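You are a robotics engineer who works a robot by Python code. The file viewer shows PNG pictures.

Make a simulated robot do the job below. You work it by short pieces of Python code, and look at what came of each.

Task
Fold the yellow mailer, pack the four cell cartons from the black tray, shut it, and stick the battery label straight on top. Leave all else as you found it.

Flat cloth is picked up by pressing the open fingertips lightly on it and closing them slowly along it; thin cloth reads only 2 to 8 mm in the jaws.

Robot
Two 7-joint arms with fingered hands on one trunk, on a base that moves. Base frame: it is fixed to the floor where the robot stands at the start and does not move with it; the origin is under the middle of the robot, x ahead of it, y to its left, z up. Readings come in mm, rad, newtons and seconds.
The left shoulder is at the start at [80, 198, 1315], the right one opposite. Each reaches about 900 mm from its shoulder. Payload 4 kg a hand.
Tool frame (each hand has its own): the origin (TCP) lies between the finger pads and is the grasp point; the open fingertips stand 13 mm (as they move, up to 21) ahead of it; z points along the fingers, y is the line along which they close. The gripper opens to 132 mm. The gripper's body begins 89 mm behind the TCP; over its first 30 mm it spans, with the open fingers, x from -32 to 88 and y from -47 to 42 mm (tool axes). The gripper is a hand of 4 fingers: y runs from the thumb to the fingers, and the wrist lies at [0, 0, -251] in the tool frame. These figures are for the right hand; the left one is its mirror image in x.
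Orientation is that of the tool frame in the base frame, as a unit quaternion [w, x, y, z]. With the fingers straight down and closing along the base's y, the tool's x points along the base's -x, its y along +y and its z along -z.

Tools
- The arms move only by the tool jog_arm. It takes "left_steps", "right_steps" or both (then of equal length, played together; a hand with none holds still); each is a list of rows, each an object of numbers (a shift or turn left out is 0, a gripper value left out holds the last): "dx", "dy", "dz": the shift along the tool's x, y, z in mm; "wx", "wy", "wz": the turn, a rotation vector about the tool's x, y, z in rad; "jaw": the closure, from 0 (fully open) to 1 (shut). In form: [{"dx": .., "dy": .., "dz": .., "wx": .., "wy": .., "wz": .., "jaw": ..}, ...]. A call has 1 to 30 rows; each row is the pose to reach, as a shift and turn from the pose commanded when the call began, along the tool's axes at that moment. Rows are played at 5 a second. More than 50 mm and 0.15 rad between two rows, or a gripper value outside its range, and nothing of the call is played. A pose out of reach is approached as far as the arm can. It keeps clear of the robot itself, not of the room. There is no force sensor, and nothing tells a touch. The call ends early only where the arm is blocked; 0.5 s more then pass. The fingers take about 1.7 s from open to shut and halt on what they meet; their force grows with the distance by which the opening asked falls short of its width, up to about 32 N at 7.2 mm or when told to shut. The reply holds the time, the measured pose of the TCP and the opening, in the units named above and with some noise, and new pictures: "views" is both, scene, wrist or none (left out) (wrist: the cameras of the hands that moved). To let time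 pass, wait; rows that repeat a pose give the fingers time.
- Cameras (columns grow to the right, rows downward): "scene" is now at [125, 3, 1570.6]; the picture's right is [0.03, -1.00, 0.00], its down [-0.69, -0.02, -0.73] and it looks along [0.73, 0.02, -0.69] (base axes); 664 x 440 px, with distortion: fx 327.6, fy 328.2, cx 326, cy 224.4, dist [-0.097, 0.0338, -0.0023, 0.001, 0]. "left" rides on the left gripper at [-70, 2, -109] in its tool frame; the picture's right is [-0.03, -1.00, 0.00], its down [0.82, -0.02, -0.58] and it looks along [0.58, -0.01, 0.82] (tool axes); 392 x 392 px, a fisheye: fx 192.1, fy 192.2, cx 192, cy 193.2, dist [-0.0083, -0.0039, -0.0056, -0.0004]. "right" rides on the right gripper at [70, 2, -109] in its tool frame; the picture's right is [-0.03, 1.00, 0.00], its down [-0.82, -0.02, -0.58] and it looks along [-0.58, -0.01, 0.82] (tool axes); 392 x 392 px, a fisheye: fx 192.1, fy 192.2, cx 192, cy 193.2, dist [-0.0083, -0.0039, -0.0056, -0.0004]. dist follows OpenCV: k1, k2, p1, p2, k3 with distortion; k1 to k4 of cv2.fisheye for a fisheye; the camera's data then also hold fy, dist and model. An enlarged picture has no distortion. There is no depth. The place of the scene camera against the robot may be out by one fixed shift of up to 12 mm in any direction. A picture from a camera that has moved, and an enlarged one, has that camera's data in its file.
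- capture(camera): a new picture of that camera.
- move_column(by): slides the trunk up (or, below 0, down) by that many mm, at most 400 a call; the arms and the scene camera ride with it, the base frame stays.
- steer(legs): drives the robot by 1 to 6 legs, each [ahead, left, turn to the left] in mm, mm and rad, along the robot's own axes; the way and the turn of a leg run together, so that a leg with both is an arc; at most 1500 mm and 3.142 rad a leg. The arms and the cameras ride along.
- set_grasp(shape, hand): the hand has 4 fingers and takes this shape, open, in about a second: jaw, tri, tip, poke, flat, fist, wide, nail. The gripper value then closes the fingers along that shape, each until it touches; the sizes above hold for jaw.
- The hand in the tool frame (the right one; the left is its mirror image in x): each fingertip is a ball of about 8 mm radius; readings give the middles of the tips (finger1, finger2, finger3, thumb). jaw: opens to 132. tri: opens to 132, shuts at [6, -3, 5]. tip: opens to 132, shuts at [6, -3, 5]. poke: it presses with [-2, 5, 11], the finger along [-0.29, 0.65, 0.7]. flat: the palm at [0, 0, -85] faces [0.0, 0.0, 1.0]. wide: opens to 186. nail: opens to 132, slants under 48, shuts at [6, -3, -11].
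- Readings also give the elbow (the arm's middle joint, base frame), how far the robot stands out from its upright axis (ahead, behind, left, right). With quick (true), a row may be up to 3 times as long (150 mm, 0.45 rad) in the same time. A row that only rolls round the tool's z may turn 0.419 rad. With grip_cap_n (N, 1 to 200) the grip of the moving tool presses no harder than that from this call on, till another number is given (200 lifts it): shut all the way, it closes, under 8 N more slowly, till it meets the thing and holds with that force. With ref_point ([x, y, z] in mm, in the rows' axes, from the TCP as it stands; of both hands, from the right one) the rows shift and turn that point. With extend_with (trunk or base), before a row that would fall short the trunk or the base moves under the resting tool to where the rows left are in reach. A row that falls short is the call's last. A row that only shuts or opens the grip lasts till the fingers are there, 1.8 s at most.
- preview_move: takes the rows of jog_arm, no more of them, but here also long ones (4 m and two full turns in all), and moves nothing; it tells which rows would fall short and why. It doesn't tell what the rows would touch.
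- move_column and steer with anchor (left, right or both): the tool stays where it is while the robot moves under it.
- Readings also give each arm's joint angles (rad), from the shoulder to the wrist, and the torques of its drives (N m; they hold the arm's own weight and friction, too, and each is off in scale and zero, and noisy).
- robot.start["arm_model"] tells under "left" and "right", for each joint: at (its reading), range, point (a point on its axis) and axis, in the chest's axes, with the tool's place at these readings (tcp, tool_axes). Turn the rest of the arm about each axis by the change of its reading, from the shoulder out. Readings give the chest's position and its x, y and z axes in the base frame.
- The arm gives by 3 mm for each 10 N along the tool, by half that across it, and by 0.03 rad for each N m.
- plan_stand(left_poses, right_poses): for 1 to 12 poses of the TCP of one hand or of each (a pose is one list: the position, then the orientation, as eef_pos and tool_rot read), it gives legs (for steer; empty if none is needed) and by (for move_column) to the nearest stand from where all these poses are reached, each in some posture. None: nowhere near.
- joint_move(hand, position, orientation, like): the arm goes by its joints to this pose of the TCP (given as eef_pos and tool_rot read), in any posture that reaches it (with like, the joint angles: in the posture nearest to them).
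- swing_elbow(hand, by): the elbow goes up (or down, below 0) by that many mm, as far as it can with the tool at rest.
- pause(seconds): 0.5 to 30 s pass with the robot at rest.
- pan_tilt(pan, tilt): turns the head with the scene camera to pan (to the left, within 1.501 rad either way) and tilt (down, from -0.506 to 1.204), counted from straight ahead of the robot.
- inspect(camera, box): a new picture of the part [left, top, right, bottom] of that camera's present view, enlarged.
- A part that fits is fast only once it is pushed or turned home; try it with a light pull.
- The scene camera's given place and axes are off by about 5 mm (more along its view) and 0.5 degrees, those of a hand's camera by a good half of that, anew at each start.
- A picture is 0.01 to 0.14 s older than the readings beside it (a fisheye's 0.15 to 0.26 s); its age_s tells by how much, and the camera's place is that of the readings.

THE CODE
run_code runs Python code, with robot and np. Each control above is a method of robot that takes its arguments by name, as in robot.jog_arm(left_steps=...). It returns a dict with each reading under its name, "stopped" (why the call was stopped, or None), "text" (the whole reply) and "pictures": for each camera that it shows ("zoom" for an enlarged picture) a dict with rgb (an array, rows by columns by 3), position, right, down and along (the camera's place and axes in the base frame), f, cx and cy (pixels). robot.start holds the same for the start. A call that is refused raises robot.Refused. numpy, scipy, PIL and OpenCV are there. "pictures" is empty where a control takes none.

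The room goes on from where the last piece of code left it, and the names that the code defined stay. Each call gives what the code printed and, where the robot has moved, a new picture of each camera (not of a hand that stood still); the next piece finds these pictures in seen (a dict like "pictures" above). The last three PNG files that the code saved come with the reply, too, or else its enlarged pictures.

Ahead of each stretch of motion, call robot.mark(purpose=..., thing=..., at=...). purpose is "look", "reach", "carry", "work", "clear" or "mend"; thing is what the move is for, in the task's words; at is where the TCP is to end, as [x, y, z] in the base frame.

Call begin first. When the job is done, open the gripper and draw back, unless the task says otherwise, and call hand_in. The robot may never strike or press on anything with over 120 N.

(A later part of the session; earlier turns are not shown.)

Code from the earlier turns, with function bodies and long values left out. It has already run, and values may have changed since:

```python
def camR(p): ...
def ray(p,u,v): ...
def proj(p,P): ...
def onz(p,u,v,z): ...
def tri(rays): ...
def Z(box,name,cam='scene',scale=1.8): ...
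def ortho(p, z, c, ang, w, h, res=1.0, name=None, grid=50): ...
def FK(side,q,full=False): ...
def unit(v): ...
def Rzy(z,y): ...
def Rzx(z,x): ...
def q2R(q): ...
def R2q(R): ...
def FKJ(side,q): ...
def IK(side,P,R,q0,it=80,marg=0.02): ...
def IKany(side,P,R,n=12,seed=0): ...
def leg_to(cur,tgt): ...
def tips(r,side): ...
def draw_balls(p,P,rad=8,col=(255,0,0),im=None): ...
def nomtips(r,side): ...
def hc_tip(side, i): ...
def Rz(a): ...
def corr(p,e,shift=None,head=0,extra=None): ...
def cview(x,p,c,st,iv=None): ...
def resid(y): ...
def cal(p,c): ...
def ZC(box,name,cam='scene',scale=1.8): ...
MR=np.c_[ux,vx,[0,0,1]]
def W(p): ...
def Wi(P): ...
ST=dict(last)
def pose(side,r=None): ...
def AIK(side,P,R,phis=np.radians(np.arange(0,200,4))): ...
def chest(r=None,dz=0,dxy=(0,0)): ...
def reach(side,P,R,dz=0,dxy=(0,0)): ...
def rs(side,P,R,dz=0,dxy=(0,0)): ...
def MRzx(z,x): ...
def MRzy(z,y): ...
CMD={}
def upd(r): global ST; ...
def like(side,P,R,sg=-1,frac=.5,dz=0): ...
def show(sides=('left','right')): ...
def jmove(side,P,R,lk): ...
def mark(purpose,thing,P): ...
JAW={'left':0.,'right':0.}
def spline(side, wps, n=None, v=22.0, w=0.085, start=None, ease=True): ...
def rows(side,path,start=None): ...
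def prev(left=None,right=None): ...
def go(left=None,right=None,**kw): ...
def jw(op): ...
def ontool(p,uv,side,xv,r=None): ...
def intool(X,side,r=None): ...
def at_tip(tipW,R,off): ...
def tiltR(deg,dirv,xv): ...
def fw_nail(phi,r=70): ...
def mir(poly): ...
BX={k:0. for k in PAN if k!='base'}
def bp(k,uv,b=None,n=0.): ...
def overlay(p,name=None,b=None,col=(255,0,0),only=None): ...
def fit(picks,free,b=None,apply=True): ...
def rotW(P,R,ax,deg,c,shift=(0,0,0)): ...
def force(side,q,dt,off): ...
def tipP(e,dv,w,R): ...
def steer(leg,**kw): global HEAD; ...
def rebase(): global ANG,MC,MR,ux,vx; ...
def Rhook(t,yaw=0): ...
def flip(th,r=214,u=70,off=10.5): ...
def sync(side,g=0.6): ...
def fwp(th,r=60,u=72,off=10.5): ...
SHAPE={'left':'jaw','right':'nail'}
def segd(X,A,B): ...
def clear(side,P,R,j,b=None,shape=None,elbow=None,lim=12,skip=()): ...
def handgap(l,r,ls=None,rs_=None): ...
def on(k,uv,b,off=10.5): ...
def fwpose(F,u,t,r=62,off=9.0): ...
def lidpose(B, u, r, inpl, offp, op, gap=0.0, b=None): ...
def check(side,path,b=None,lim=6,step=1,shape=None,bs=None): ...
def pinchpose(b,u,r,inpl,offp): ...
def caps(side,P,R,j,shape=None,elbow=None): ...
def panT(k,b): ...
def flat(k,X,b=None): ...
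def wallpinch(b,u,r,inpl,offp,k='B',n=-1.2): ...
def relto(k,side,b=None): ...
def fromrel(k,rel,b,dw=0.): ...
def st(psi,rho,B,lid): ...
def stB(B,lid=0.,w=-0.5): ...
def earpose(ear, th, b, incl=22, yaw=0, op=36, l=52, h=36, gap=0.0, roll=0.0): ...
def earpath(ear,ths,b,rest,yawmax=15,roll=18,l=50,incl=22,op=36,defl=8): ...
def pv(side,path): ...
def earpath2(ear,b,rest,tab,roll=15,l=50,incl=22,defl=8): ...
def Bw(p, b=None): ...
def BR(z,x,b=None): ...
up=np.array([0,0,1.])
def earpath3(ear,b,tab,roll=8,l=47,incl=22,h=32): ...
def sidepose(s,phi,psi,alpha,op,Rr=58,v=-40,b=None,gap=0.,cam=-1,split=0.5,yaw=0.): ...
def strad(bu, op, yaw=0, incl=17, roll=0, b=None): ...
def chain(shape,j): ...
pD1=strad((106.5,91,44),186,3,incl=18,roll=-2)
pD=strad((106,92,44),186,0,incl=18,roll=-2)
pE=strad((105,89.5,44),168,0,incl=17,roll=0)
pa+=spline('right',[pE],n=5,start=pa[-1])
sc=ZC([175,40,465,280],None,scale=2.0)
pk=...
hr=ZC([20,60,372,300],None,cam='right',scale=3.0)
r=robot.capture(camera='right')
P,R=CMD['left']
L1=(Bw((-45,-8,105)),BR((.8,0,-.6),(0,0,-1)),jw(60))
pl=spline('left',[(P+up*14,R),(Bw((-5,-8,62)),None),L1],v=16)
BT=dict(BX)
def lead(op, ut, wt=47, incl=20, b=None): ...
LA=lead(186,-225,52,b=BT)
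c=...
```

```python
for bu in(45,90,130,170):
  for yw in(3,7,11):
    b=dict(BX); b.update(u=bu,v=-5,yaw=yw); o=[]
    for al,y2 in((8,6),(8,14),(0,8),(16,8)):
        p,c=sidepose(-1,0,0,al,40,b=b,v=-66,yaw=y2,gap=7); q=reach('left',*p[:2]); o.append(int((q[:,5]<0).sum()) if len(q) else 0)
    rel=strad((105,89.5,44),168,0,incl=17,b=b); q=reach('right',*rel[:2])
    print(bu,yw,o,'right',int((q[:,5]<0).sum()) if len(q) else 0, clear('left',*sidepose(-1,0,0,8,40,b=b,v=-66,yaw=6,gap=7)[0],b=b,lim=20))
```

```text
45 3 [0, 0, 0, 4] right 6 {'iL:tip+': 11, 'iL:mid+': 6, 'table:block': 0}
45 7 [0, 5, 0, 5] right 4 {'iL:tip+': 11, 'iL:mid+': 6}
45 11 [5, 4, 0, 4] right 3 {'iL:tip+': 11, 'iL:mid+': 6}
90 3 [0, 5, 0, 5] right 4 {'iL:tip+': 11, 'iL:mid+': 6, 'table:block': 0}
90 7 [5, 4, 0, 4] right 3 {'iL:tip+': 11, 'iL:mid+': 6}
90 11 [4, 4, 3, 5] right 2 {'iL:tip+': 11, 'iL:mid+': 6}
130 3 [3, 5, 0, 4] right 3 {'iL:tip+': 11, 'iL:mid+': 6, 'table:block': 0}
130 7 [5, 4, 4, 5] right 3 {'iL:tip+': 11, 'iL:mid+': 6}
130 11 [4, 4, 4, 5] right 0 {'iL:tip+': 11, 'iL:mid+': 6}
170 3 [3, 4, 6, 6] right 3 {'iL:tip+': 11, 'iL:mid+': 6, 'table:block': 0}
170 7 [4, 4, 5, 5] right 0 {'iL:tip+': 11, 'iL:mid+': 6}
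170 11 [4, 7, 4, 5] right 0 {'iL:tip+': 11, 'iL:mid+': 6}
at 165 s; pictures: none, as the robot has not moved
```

```python
BT=dict(BX); BT.update(u=35,v=-4,yaw=6)
p,c=sidepose(-1,0,0,14,40,b=BT,v=-64,yaw=8,gap=7); print(rs('left',*p[:2]),clear('left',*p,b=BT,lim=20))
Pr,Rr_=CMD['right']; vb=MR@panT('base',BX)[0][:,1]
pr=spline('right',[(Pr+vb*2.0,Rr_)],n=2)
mark('clear','base of the mailer',L1[0]); go(left=[(*CMD['left'],JAW['left'])]+pl,right=pr); show()
print(ST['right_fingertips'],[flat('base',t).round(1) for t in tips(ST,'right')])
sc=ZC([175,40,465,280],None,scale=2.0); overlay(sc,'a.png')
```

```text
none | n3 q1 0.8 q5 1.8..1.9 q6 -2.4..-2.3 q7 -1.6..-1.4 {'iL:tip+': 13, 'iL:mid+': 6, 'table:tip+': 17}
left tcp [-129.1   28.3  104.4] err [-1.2  0.7 -0.6] rot [ 2. -2.  1.] open 59.8 q [0.3, 0.38, 1.0, 0.09, 1.79, -2.47, 0.54] tq [-0.06, 16.51, 18.04, 5.39, 0.71, 0.54, -0.03]
   tips [[-107.0, 62.2, 116.4], [-128.3, 67.2, 86.8], [-143.2, -7.4, 87.9], [-122.1, -11.5, 115.7]]
right tcp [18.6  4.4 23.9] err [-0.5 -0.2 -1.2] rot [-3. -3.  0.] open 161.6 q [0.06, -0.24, 0.94, 0.63, 1.79, -1.61, 0.29] tq [0.87, 9.58, 8.99, 5.12, 0.93, 0.05, 0.14]
   tips [[34.8, 91.3, 41.7], [44.4, 88.4, 7.8], [10.4, -83.7, 7.7], [0.4, -82.7, 42.5]]
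[[17.5, 88.4, -4.2], [-17.8, 87.5, -3.7], [-18.4, -87.9, -4.0], [17.8, -89.0, -4.7]] [array([102. ,  86.6,  41.7]), array([111.9,  85.7,   7.8]), array([112.7, -89.7,   7.7]), array([102.7, -90.8,  42.5])]
at 168 s; pictures: scene, right, left, a.png
```

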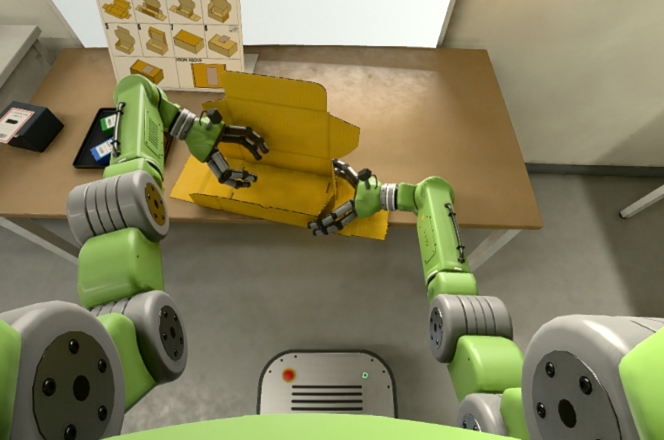

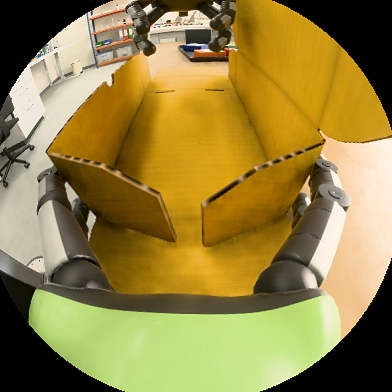

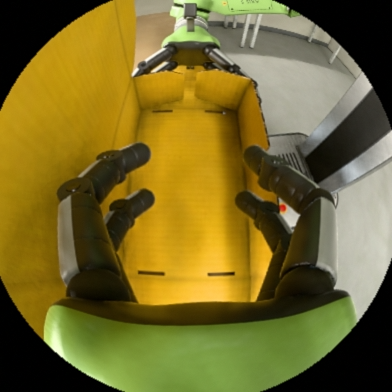

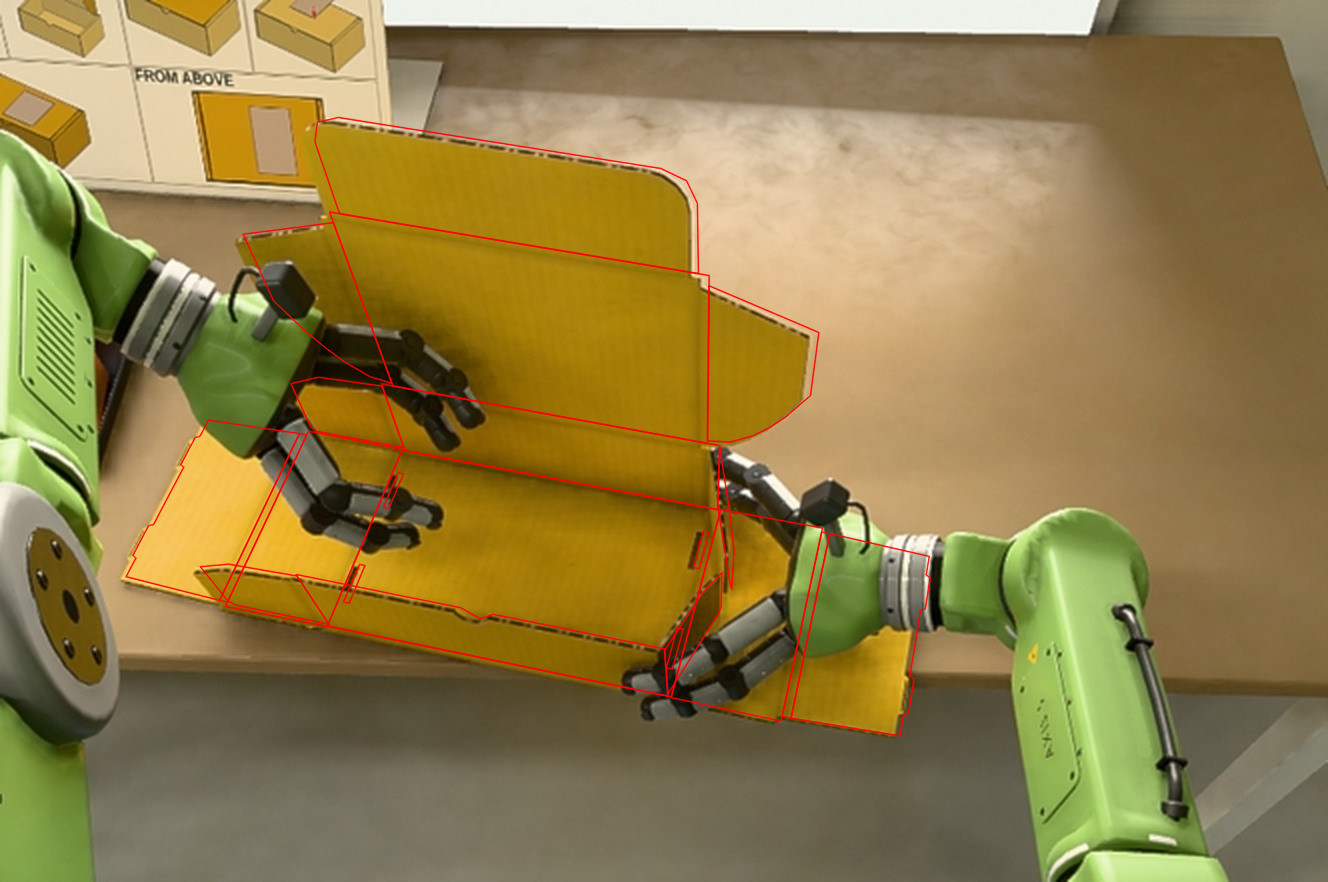

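```python
BX['u']-=1.0; BX['v']-=0.5
Pr,Rr_=CMD['right']; j0=JAW['right']; print(j0)
pr=[(Pr+vb*1.0+up*0.7-Rr_[:,2]*1.0,Rr_,j0+0.018)]*2
mark('work','front and back wall of the mailer',Pr); go(right=pr); show(['right'])
print(ST['right_fingertips'],[flat('base',t).round(1) for t in tips(ST,'right')])
sc=ZC([175,40,465,280],None,scale=2.0); overlay(sc,'a.png')
hl=ZC([110,30,290,150],'b.png',cam='left',scale=2.5)
```

```text
0.09677419354838712
right tcp [18.3  4.6 26.5] err [-2.  -0.8  0.4] rot [-3. -3.  0.] open 164.6 q [0.07, -0.23, 0.93, 0.62, 1.79, -1.61, 0.29] tq [0.47, 9.35, 9.4, 5.29, 0.98, 0.22, 0.13]
   tips [[35.4, 92.4, 45.2], [45.2, 89.3, 9.9], [11.6, -85.2, 10.5], [0.7, -85.1, 45.4]]
[[18.2, 89.5, -5.2], [-18.6, 88.4, -4.5], [-18.7, -89.3, -5.8], [17.8, -91.4, -5.9]] [array([103.2,  88.6,  45.2]), array([113.4,  87.4,   9.9]), array([115. , -90.3,  10.5]), array([104.3, -92.3,  45.4])]
at 169 s; pictures: scene, right, a.png, b.png
```

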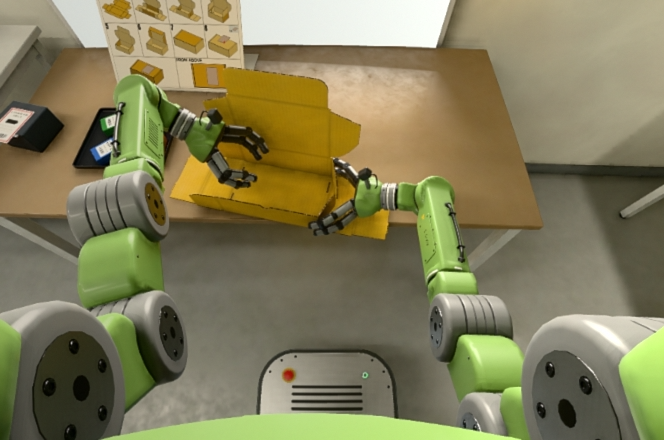

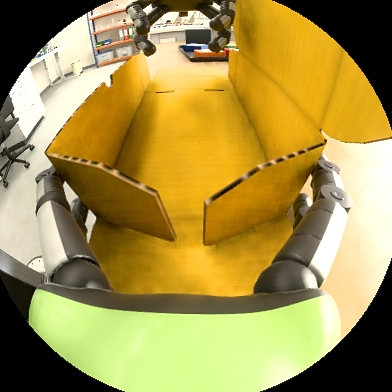

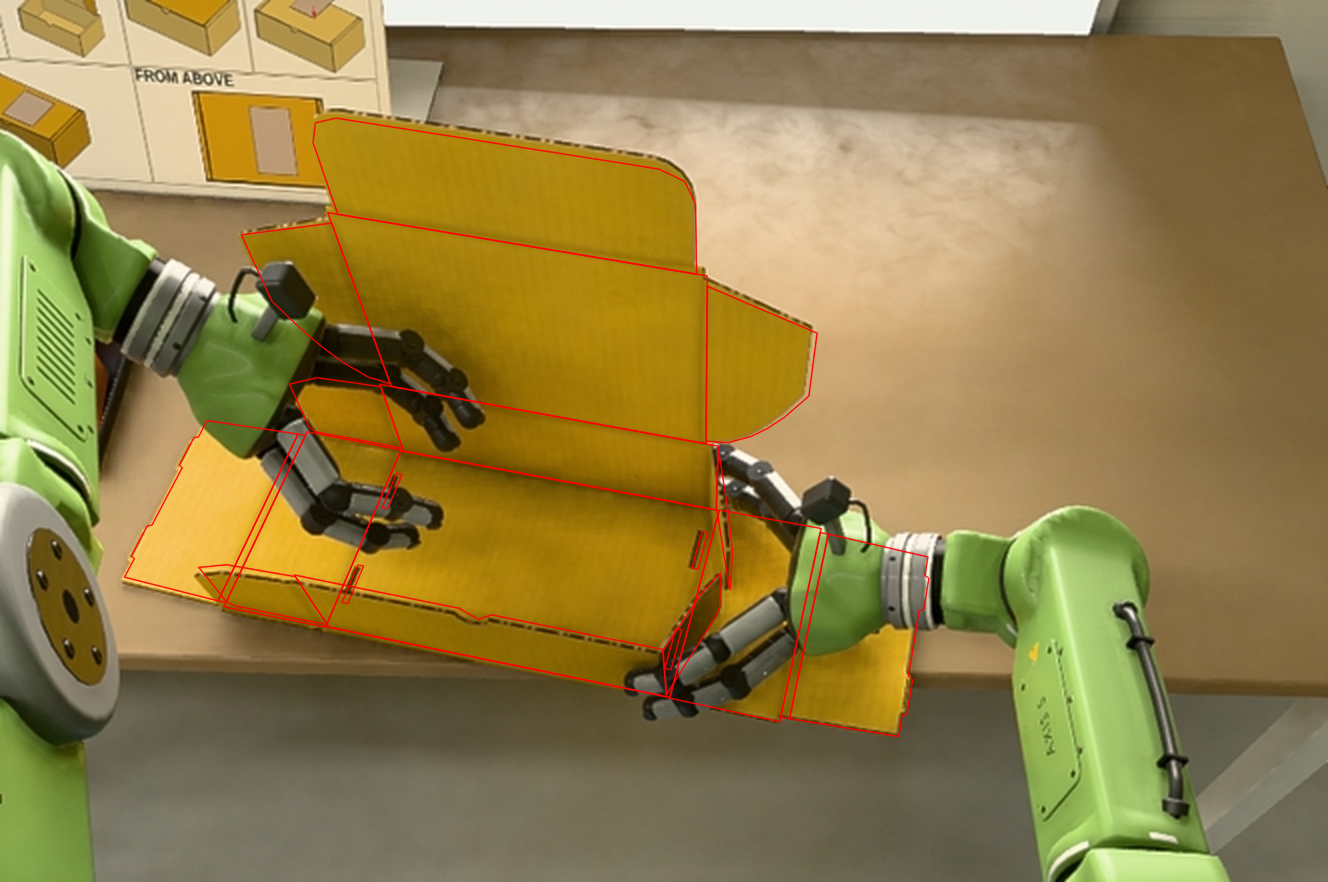

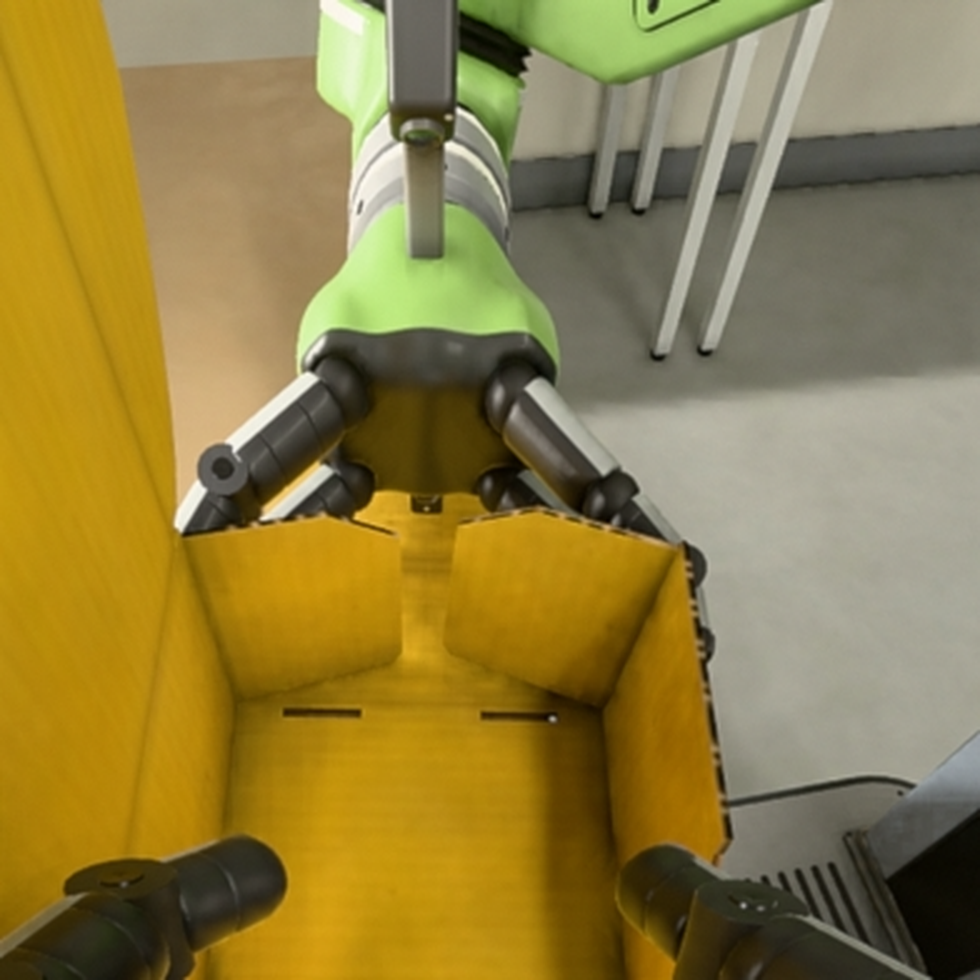

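```python
r=upd(robot.pause(seconds=0.6)); show(['right']); print(ST['right_fingertips'],ST['right_gripper_width'])
sc=ZC([175,40,465,280],None,scale=2.0); overlay(sc,'a.png')
```

```text
right tcp [18.3  4.6 26.5] err [-2.  -0.8  0.4] rot [-3. -3.  0.] open 165.1 q [0.07, -0.23, 0.93, 0.63, 1.79, -1.61, 0.29] tq [0.51, 9.26, 9.34, 5.05, 1.0, 0.2, 0.09]
   tips [[35.5, 94.1, 44.2], [46.0, 89.6, 10.6], [11.6, -85.2, 10.5], [0.7, -85.1, 45.4]]
[[17.3, 91.1, -4.7], [-18.1, 88.9, -5.4], [-18.7, -89.3, -5.8], [17.8, -91.4, -5.9]] 165.1
at 170 s; pictures: scene, a.png
```

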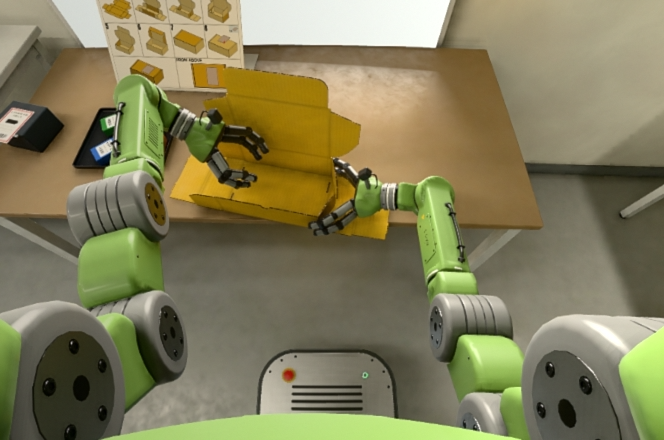

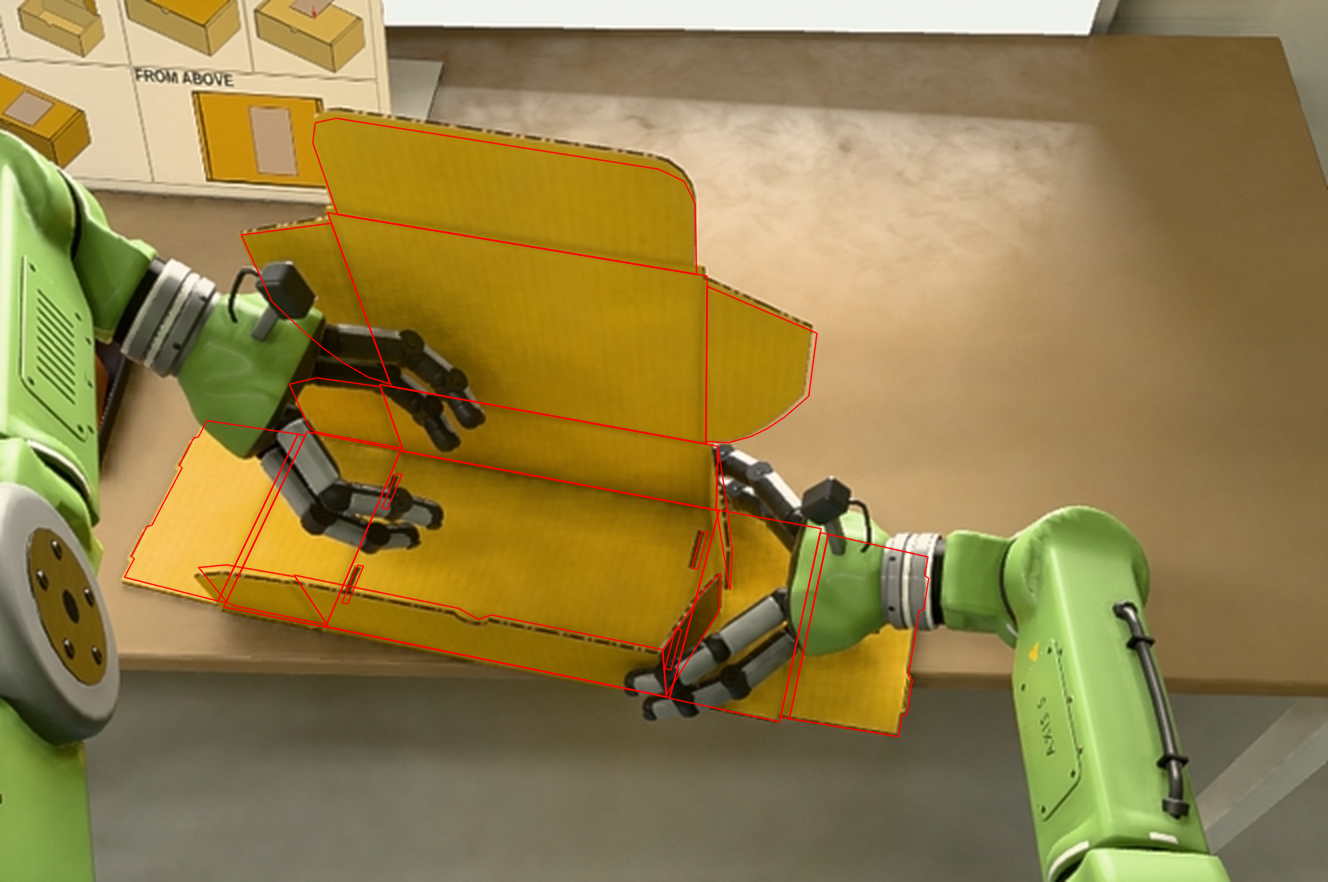

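```python
Pr,Rr_=CMD['right']
pr=spline('right',[(Pr+vb*1.5-Rr_[:,2]*2.5-up*1.0,Rr_,1-155/186)],n=2)
mark('work','front and back wall of the mailer',pr[-1][0]); go(right=pr); show(['right'])
print(ST['right_fingertips'],[flat('base',t).round(1) for t in tips(ST,'right')])
sc=ZC([175,40,465,280],None,scale=2.0); overlay(sc,'a.png')
hl=ZC([110,30,290,150],'b.png',cam='left',scale=2.5)
```

```text
right tcp [20.9  5.4 31.1] err [-2.  -1.   5.3] rot [-1. -4.  2.] open 152.5 q [0.07, -0.23, 0.94, 0.63, 1.79, -1.62, 0.3] tq [1.67, 7.11, 4.88, 1.8, -1.41, 0.16, -0.04]
   tips [[30.4, 82.9, 48.6], [41.5, 82.4, 14.9], [11.8, -79.0, 14.1], [1.5, -74.9, 50.3]]
[[18.4, 77.9, 0.3], [-17.0, 79.6, -0.2], [-18.5, -84.5, -2.1], [19.3, -82.5, -2.4]] [array([100.1,  78.2,  48.6]), array([111.1,  79.9,  14.9]), array([114. , -84.1,  14.1]), array([103.1, -82.2,  50.3])]
at 171 s; pictures: scene, right, a.png, b.png
```

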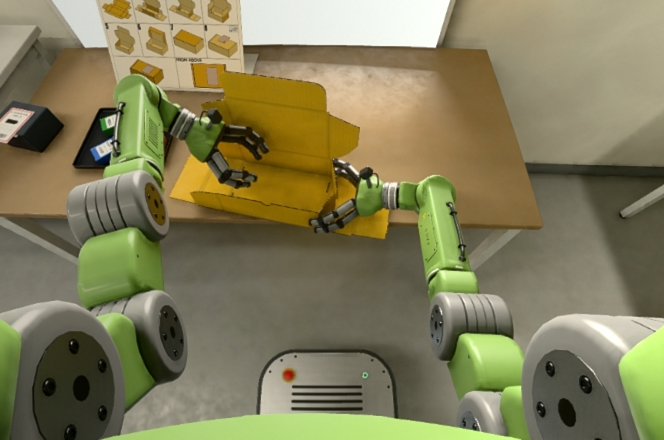

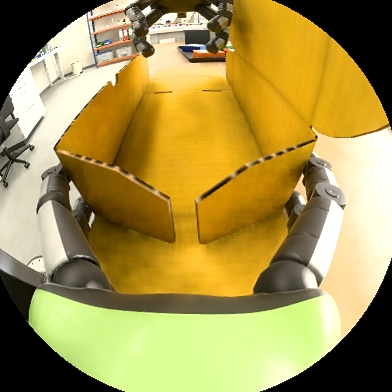

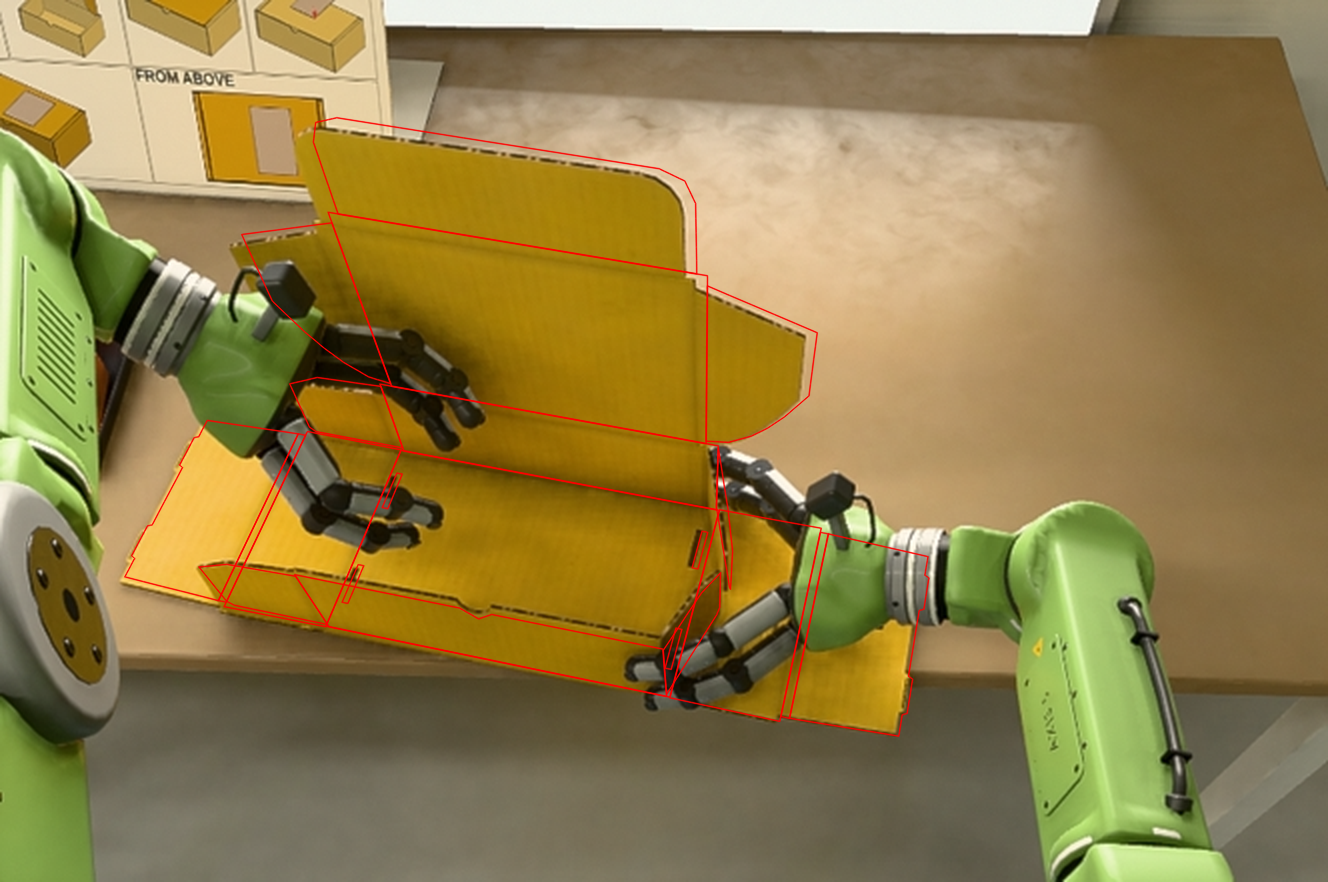

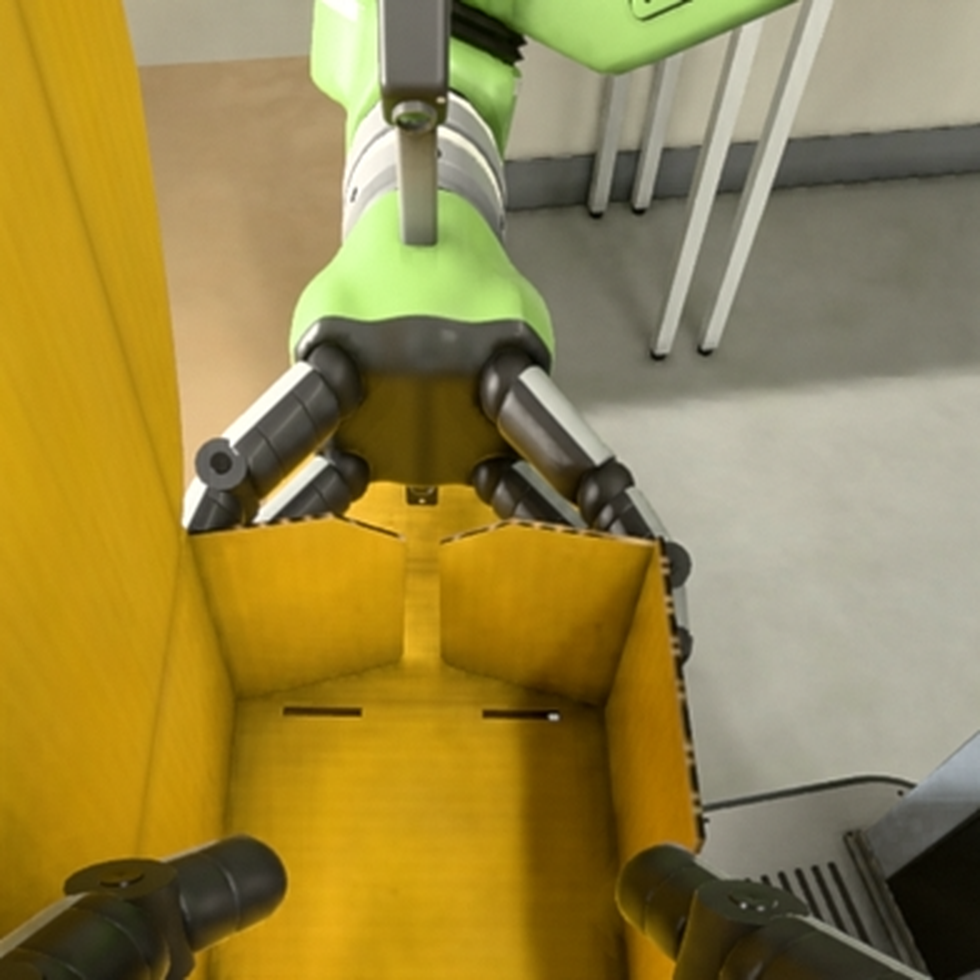

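```python
pk=[(sc,'F',(118.3,-149),np.array([660,637])),(sc,'lid',(110,299),np.array([697,276])),(sc,'lid',(-110,299),np.array([318,220])),(sc,'B',(118.3,149.3),np.array([712,447])),(sc,'iR',(271.7,-70.7),np.array([895,733])),(sc,'base',(114.4,56),np.array([698,531])),(sc,'base',(-114.4,-25),np.array([356,567])),(sc,'iL',(-271.7,-70.7),np.array([121,581]))]
fit(pk,['u','v','yaw','F','B','lid'])
def boxrel(side,b=None):
    R,t=panT('base',b or BX); P,Rc=CMD[side]; return (R.T@(Wi(P)-t),R.T@MR.T@Rc)
def frombox(rel,b,dw=0.):
    R,t=panT('base',b); return W(R@rel[0]+t)+up*dw,MR@R@rel[1]
def lerpb(a,b,t): return {k:a[k]*(1-t)+b[k]*t for k in a}
def ease(n): t=np.arange(1,n+1)/n; return 0.5*t+0.5*(3*t*t-2*t**3)
BT=dict(BX); BT.update(u=35,v=-4,yaw=6)
rel=boxrel('right'); n=13; bs=[lerpb(BX,BT,t) for t in ease(n)]
pr=[(*frombox(rel,b,min(3.5,1.8*(i+1))),JAW['right']) for i,b in enumerate(bs)]
LA=lead(186,-226,56,b=BT)
pl=spline('left',[(W([-175,5,108]),None,jw(60)),(W([-192,-22,80]),LA[1],jw(80)),(LA[0],LA[1],0.)],n=n)
check('left',pl,bs=bs,lim=14); print(pv('left',pl)); print(pv('right',pr))
```

```text
{'u': -86.6, 'v': 25.5, 'yaw': -10.8, 'F': 92.9, 'B': 91.8, 'lid': 0.1} res [1, 0, 2, 2, -1, -2, -1, 0, 0, -1, 1, -1, -1, 0, -3, 0]
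   left 2 {'F:tip-': 11, 'eFL:tip-': 14}
   left 3 {'F:tip-': 12, 'eFL:tip-': 12}
   left 4 {'eFL:tip-': 8}
   left 5 {'eFL:tip-': 4}
   left 6 {'eFL:tip-': -1}
   left 7 {'eFL:tip-': -2, 'eFL:mid-': 12}
   left 8 {'eFL:tip-': -3, 'eFL:mid-': 13}
   left 9 {'eFL:tip-': 4}
   left 10 {'eFL:tip-': 10}
   left 11 {'eFL:tip-': 7, 'eBL:tip+': 12}
   left 12 {'eFL:tip-': 11, 'eBL:tip+': 11, 'iL:tip-': 9, 'table:tip+': 11}
every row is in reach
every row is in reach
at 171 s; pictures: scene
```

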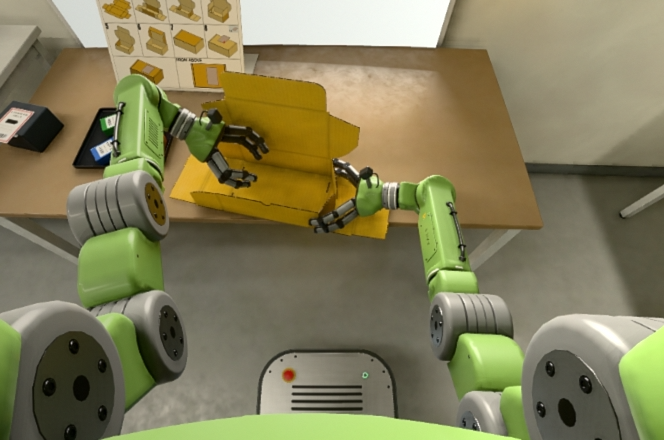

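```python
r0=boxrel('left'); LA0=lead(186,-226,58,b=BX)
pl0=spline('left',[(Bw((-130,0,108)),None,jw(60)),(Bw((-205,0,84)),LA0[1],jw(60)),(LA0[0],LA0[1],jw(110))],n=n)
Rb,tb=panT('base',BX)
pl=[(*frombox((Rb.T@(Wi(p[0])-tb),Rb.T@MR.T@p[1]),b),p[2]) for p,b in zip(pl0,bs)]
check('left',pl,bs=bs,lim=14); print(pv('left',pl)); print([Wi(p[0]).round().tolist() for p in pl])
```

```text
left 2 {'lid:prox+': 14, 'wL:prox+': 14}
   left 3 {'wL:prox+': 13}
   left 4 {'wL:prox+': 12}
   left 5 {'wL:prox+': 12}
   left 12 {'iL:tip-': 11, 'table:tip+': 13}
every row is in reach
[[-135.0, 29.0, 106.0], [-142.0, 30.0, 107.0], [-150.0, 30.0, 108.0], [-159.0, 28.0, 108.0], [-169.0, 25.0, 108.0], [-180.0, 21.0, 106.0], [-193.0, 14.0, 100.0], [-202.0, 7.0, 92.0], [-203.0, -2.0, 83.0], [-200.0, -9.0, 72.0], [-195.0, -17.0, 60.0], [-190.0, -23.0, 48.0], [-185.0, -27.0, 37.0]]
at 171 s; pictures: scene
```

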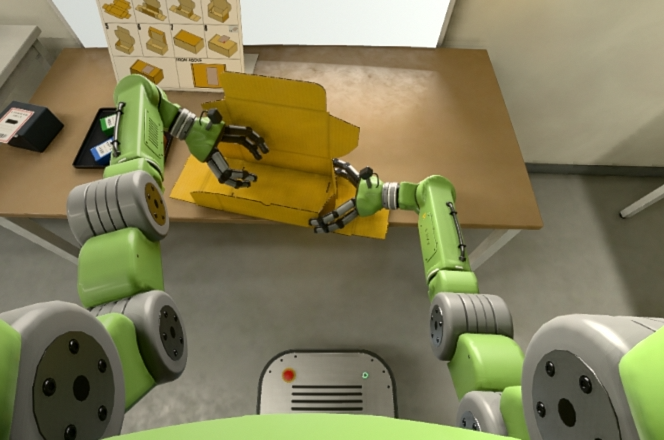

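```python
mark('carry','the mailer',pr[-1][0]); go(left=pl,right=pr); BX.update(BT); show()
sc=ZC([195,50,505,300],None,scale=2.0); overlay(sc,'a.png')
print([flat('base',t).round(1) for t in tips(ST,'right')])
```

```text
left tcp [-185.   -29.6   37.7] err [ 0.2 -2.4  0.5] rot [-1. -1. -4.] open 100.9 q [0.57, 0.18, 0.91, 0.13, 1.95, -2.4, 0.38] tq [-0.74, 14.68, 16.56, 5.02, 0.73, 0.64, -0.06]
   tips [[-180.9, 32.7, 52.7], [-191.2, 32.3, 18.4], [-178.9, -91.4, 19.4], [-167.9, -89.3, 53.4]]
right tcp [145.1   9.8  30.8] err [-0.4  0.5  1.5] rot [-3.  3. -7.] open 160.1 q [0.33, 0.31, 0.64, 0.25, 1.96, -2.27, 0.34] tq [1.06, 12.36, 7.12, 3.18, -0.52, -0.19, -0.01]
   tips [[133.0, 89.3, 48.4], [143.6, 92.0, 13.4], [159.3, -72.1, 14.1], [147.6, -73.3, 49.4]]
[array([107.2,  82.5,  48.4]), array([118.1,  84.1,  13.4]), array([116.5, -80.8,  14.1]), array([104.7, -80.7,  49.4])]
at 174 s; pictures: scene, right, left, a.png
```

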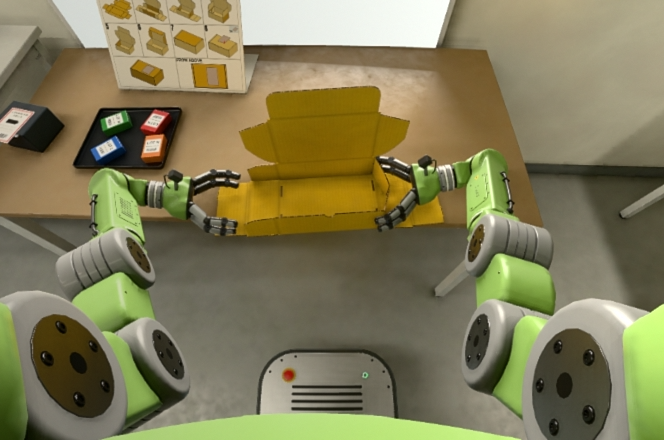

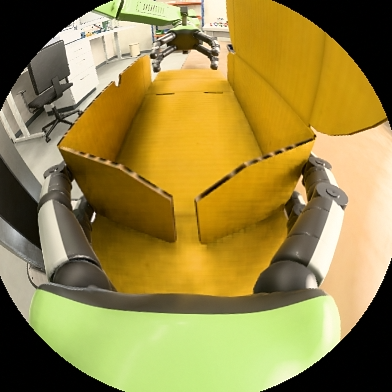

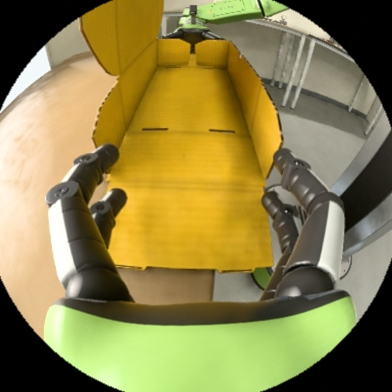

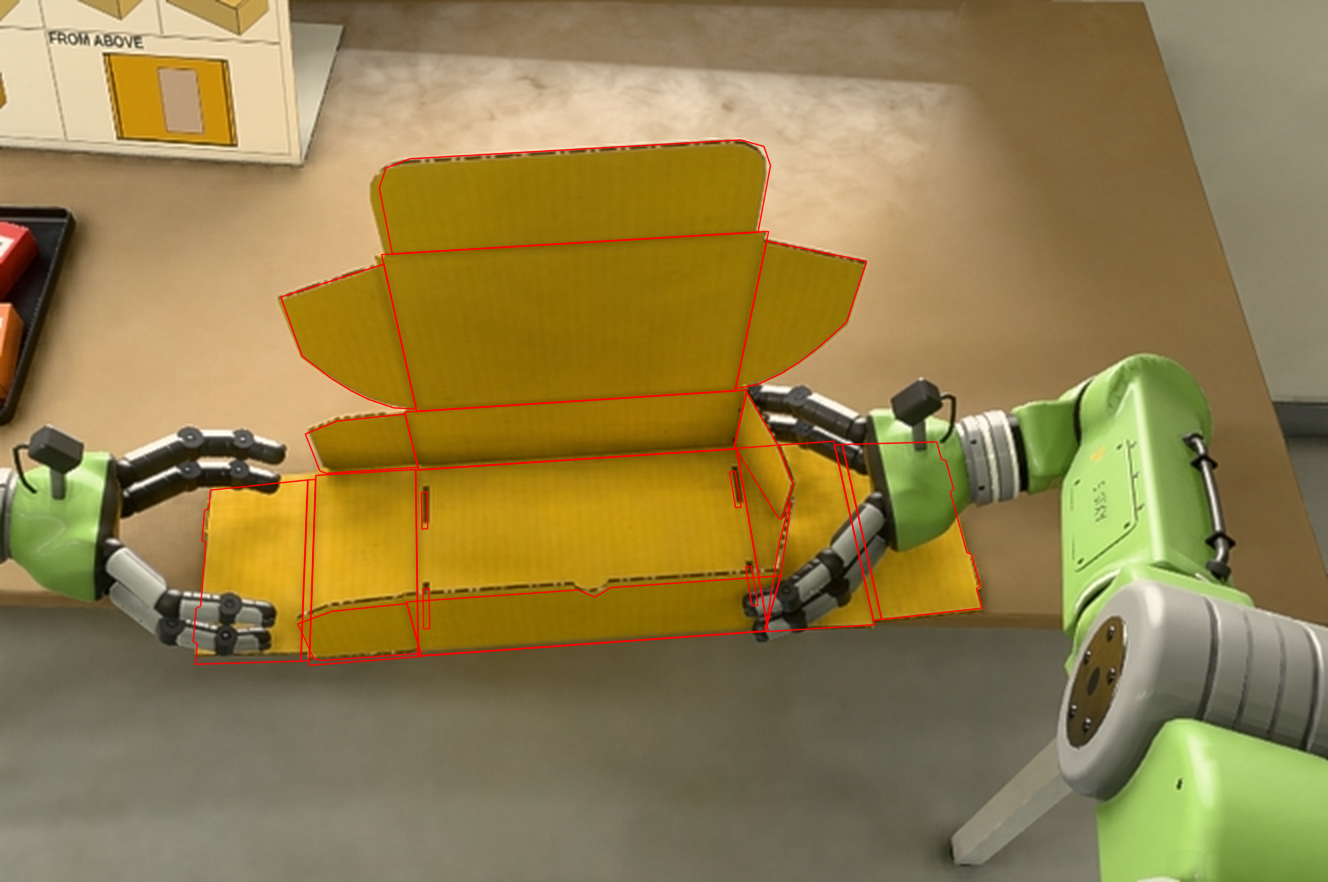

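```python
mark('reach','left ears of the mailer',CMD['left'][0])
r=upd(robot.set_grasp(shape='wide',hand='left')); JAW['left']=0.; SHAPE['left']='wide'
Pr,Rr_=CMD['right']; ub=MR@panT('base',BX)[0][:,0]
go(right=[(Pr-up*1.0-ub*1.0,Rr_,JAW['right'])],grip_cap_n=4); show()
print(ST['right_fingertips'],[flat('base',t).round(1) for t in tips(ST,'right')])
sc=ZC([195,50,505,300],None,scale=2.0); overlay(sc,'a.png')
hl=ZC([60,0,330,280],None,cam='left',scale=3); overlay(hl,'b.png')
```

```text
left tcp [-184.5  -29.1   37. ] err [ 0.6 -2.  -0.2] rot [-3. -0. -3.] open 186.0 q [0.57, 0.18, 0.91, 0.13, 1.96, -2.4, 0.38] tq [0.27, 13.57, 16.65, 4.88, 0.76, 0.43, 0.0]
   tips [[-200.7, 71.7, 58.4], [-213.2, 71.2, 24.0], [-192.3, -132.3, 25.1], [-181.3, -130.1, 60.0]]
right tcp [143.5   9.1  27.8] err [-0.9 -0.1 -0.5] rot [-3.  1. -5.] open 161.4 q [0.33, 0.31, 0.64, 0.25, 1.96, -2.27, 0.33] tq [0.39, 14.89, 8.44, 3.58, 0.94, 0.13, 0.03]
   tips [[132.1, 91.7, 45.6], [141.8, 92.5, 9.8], [158.7, -75.0, 11.5], [149.1, -76.7, 45.8]]
[[18.4, 83.3, -1.5], [-18.7, 83.3, -0.4], [-18.0, -85.1, -2.4], [17.6, -86.0, -3.1]] [array([106.6,  85.1,  45.6]), array([116.3,  84.8,   9.8]), array([115.6, -83.6,  11.5]), array([105.9, -84.2,  45.8])]
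at 176 s; pictures: scene, left, a.png, b.png
```

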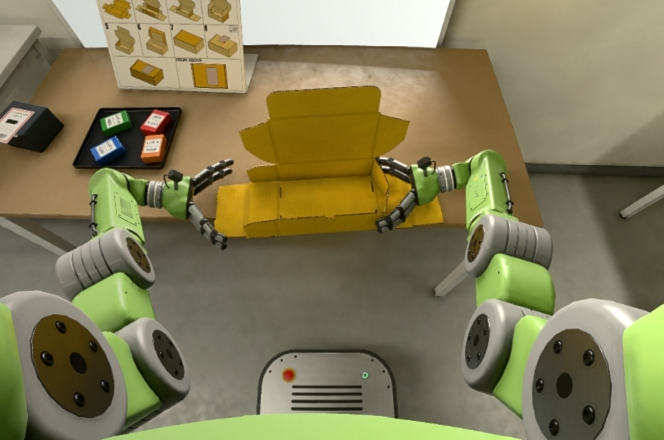

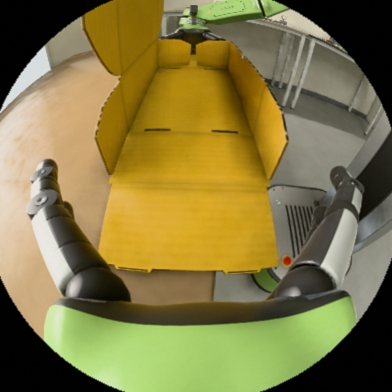

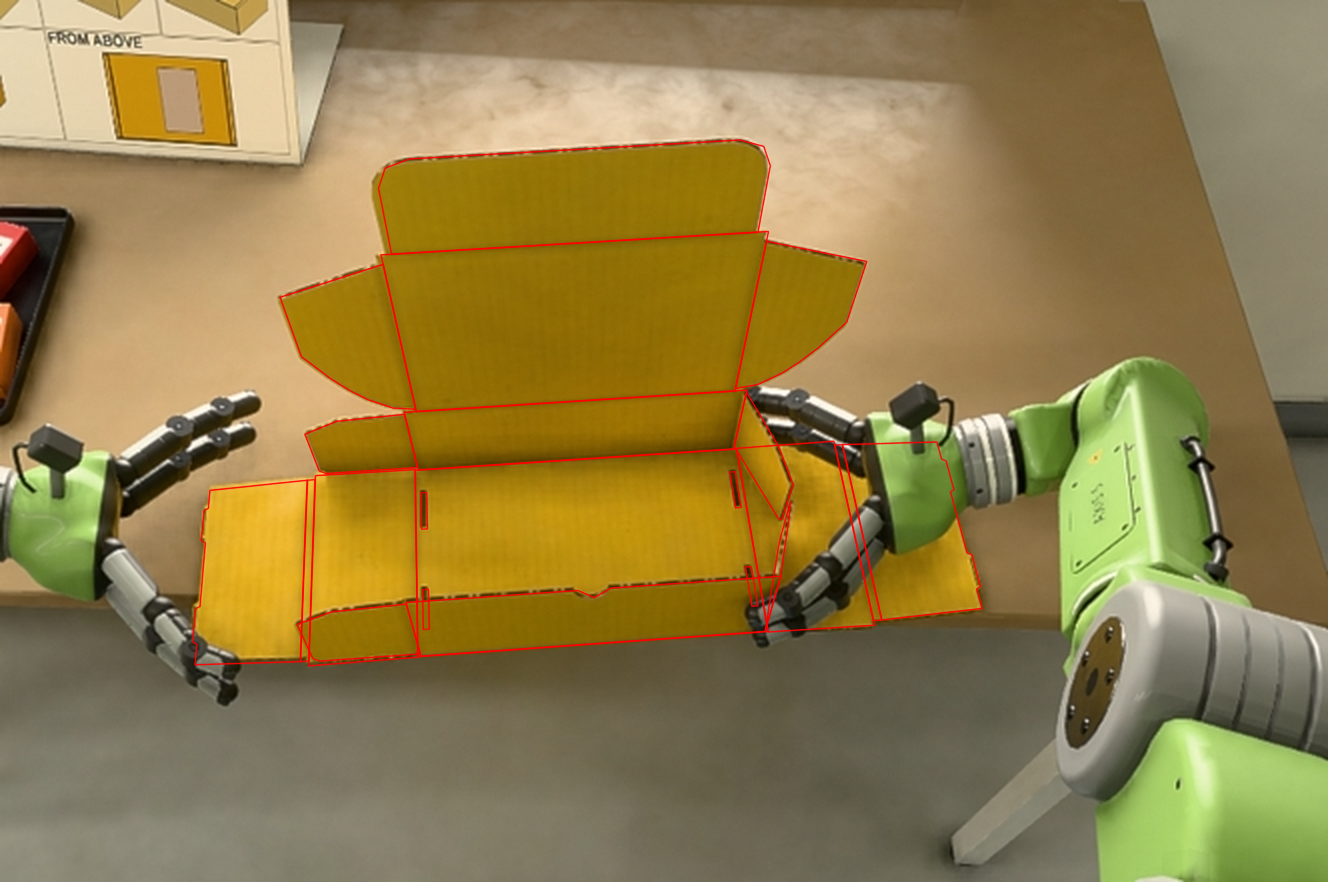

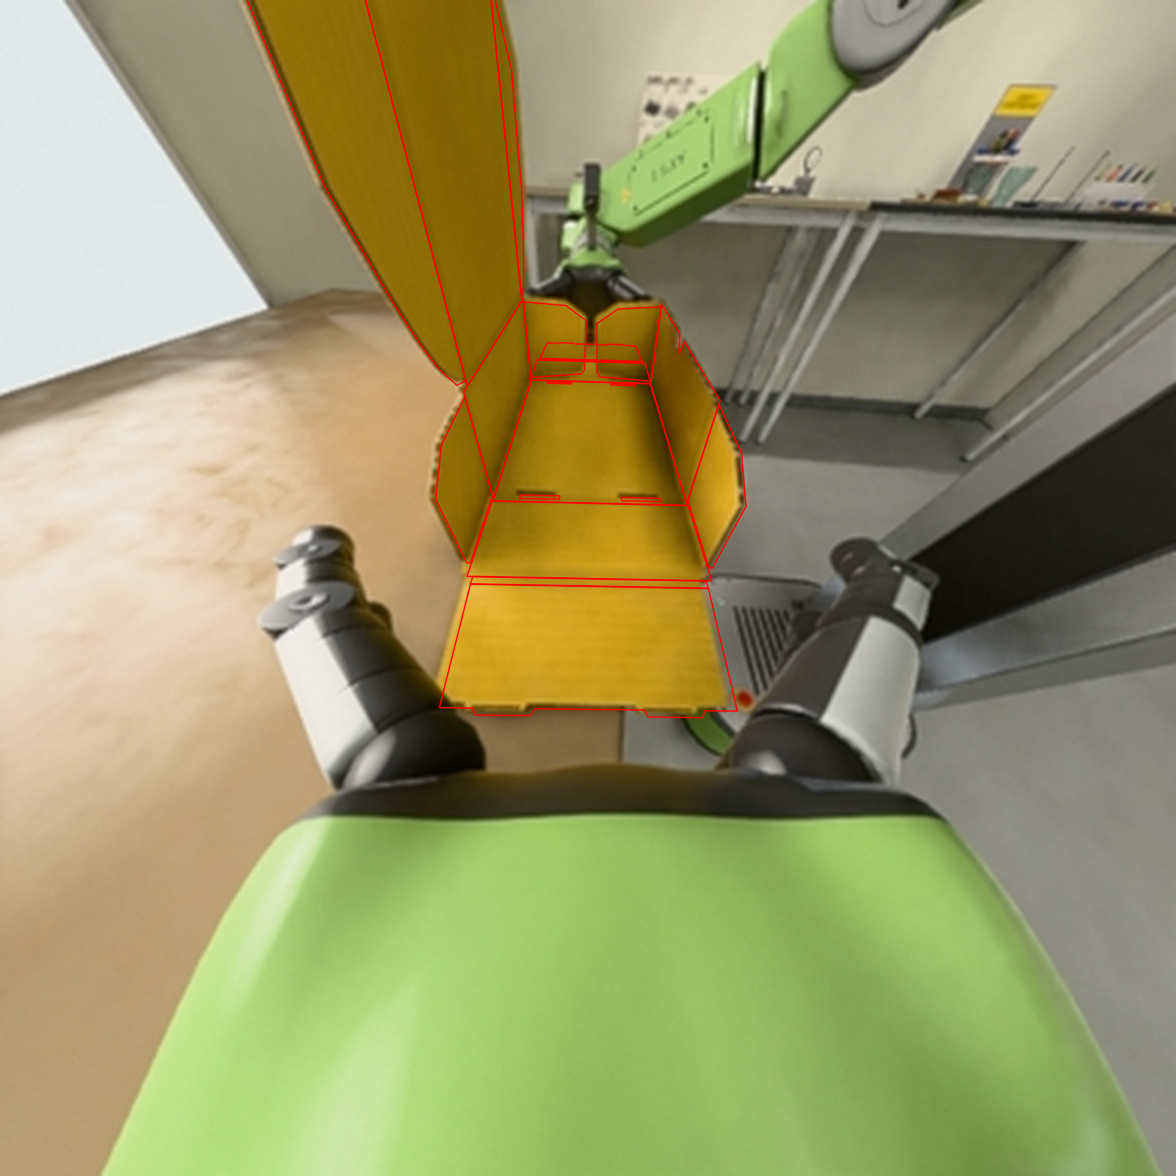

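```python
BX.update(u=34.3,v=-3.5,yaw=5.8,F=92.3,B=91.7)
def eartip(th,l): t=np.radians(th); return -118.3-l*np.cos(t)-9.5*np.sin(t), 75.2-l*np.sin(t)+9.5*np.cos(t)
sync('left')
wp=[lead(186,-190,50),lead(184,-165,47.5)]
for th in(5,30,55,75):
    u_,y_=eartip(th,42); wp.append(lead(2*y_-16,u_,47.5)); print(th,round(u_,1),round(2*y_-16,1))
pa=spline('left',wp[:2],v=18); pa+=spline('left',wp[2:],n=9,start=pa[-1]); print(len(pa),pv('left',pa))
mark('work','left ears of the mailer',wp[-1][0]); go(left=pa,grip_cap_n=200); show()
print([flat('base',t).round(1) for t in tips(ST,'left')],[flat('base',t).round(1) for t in tips(ST,'right')])
c=dict(BX);c.update(eFL=75,eBL=75)
sc=ZC([195,50,505,300],None,scale=2.0); overlay(sc,'a.png',c)
```

```text
5 -161.0 146.0
30 -159.4 108.9
55 -150.2 76.5
75 -138.3 58.2
13 every row is in reach
left tcp [-116.8  -17.    34. ] err [-2.4  1.6  1.6] rot [ 4. -0. -0.] open 40.9 q [0.43, 0.02, 1.0, 0.23, 1.91, -2.22, 0.35] tq [-1.19, 12.04, 16.16, 4.72, 1.13, 0.66, -0.05]
   tips [[-110.1, 1.5, 50.1], [-122.0, 2.1, 16.5], [-117.6, -37.4, 16.1], [-104.0, -44.9, 49.2]]
right tcp [145.4   9.7  28.9] err [1.  0.4 0.6] rot [-3.  6. -8.] open 159.3 q [0.33, 0.32, 0.63, 0.24, 1.96, -2.27, 0.33] tq [-0.46, 13.99, 9.12, 3.97, 1.01, 0.16, 0.06]
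   tips [[135.0, 94.5, 45.9], [144.2, 94.2, 12.2], [160.3, -74.5, 12.6], [149.6, -76.8, 47.0]]
[array([-143.2,   19.6,   50.1]), array([-154.9,   21.3,   16.5]), array([-154.5,  -18.4,   16.1]), array([-141.7,  -27.2,   49.2])] [array([110.1,  87.3,  45.9]), array([119.3,  86.1,  12.2]), array([118.2, -83.4,  12.6]), array([107.3, -84.5,  47. ])]
at 180 s; pictures: scene, left, a.png
```

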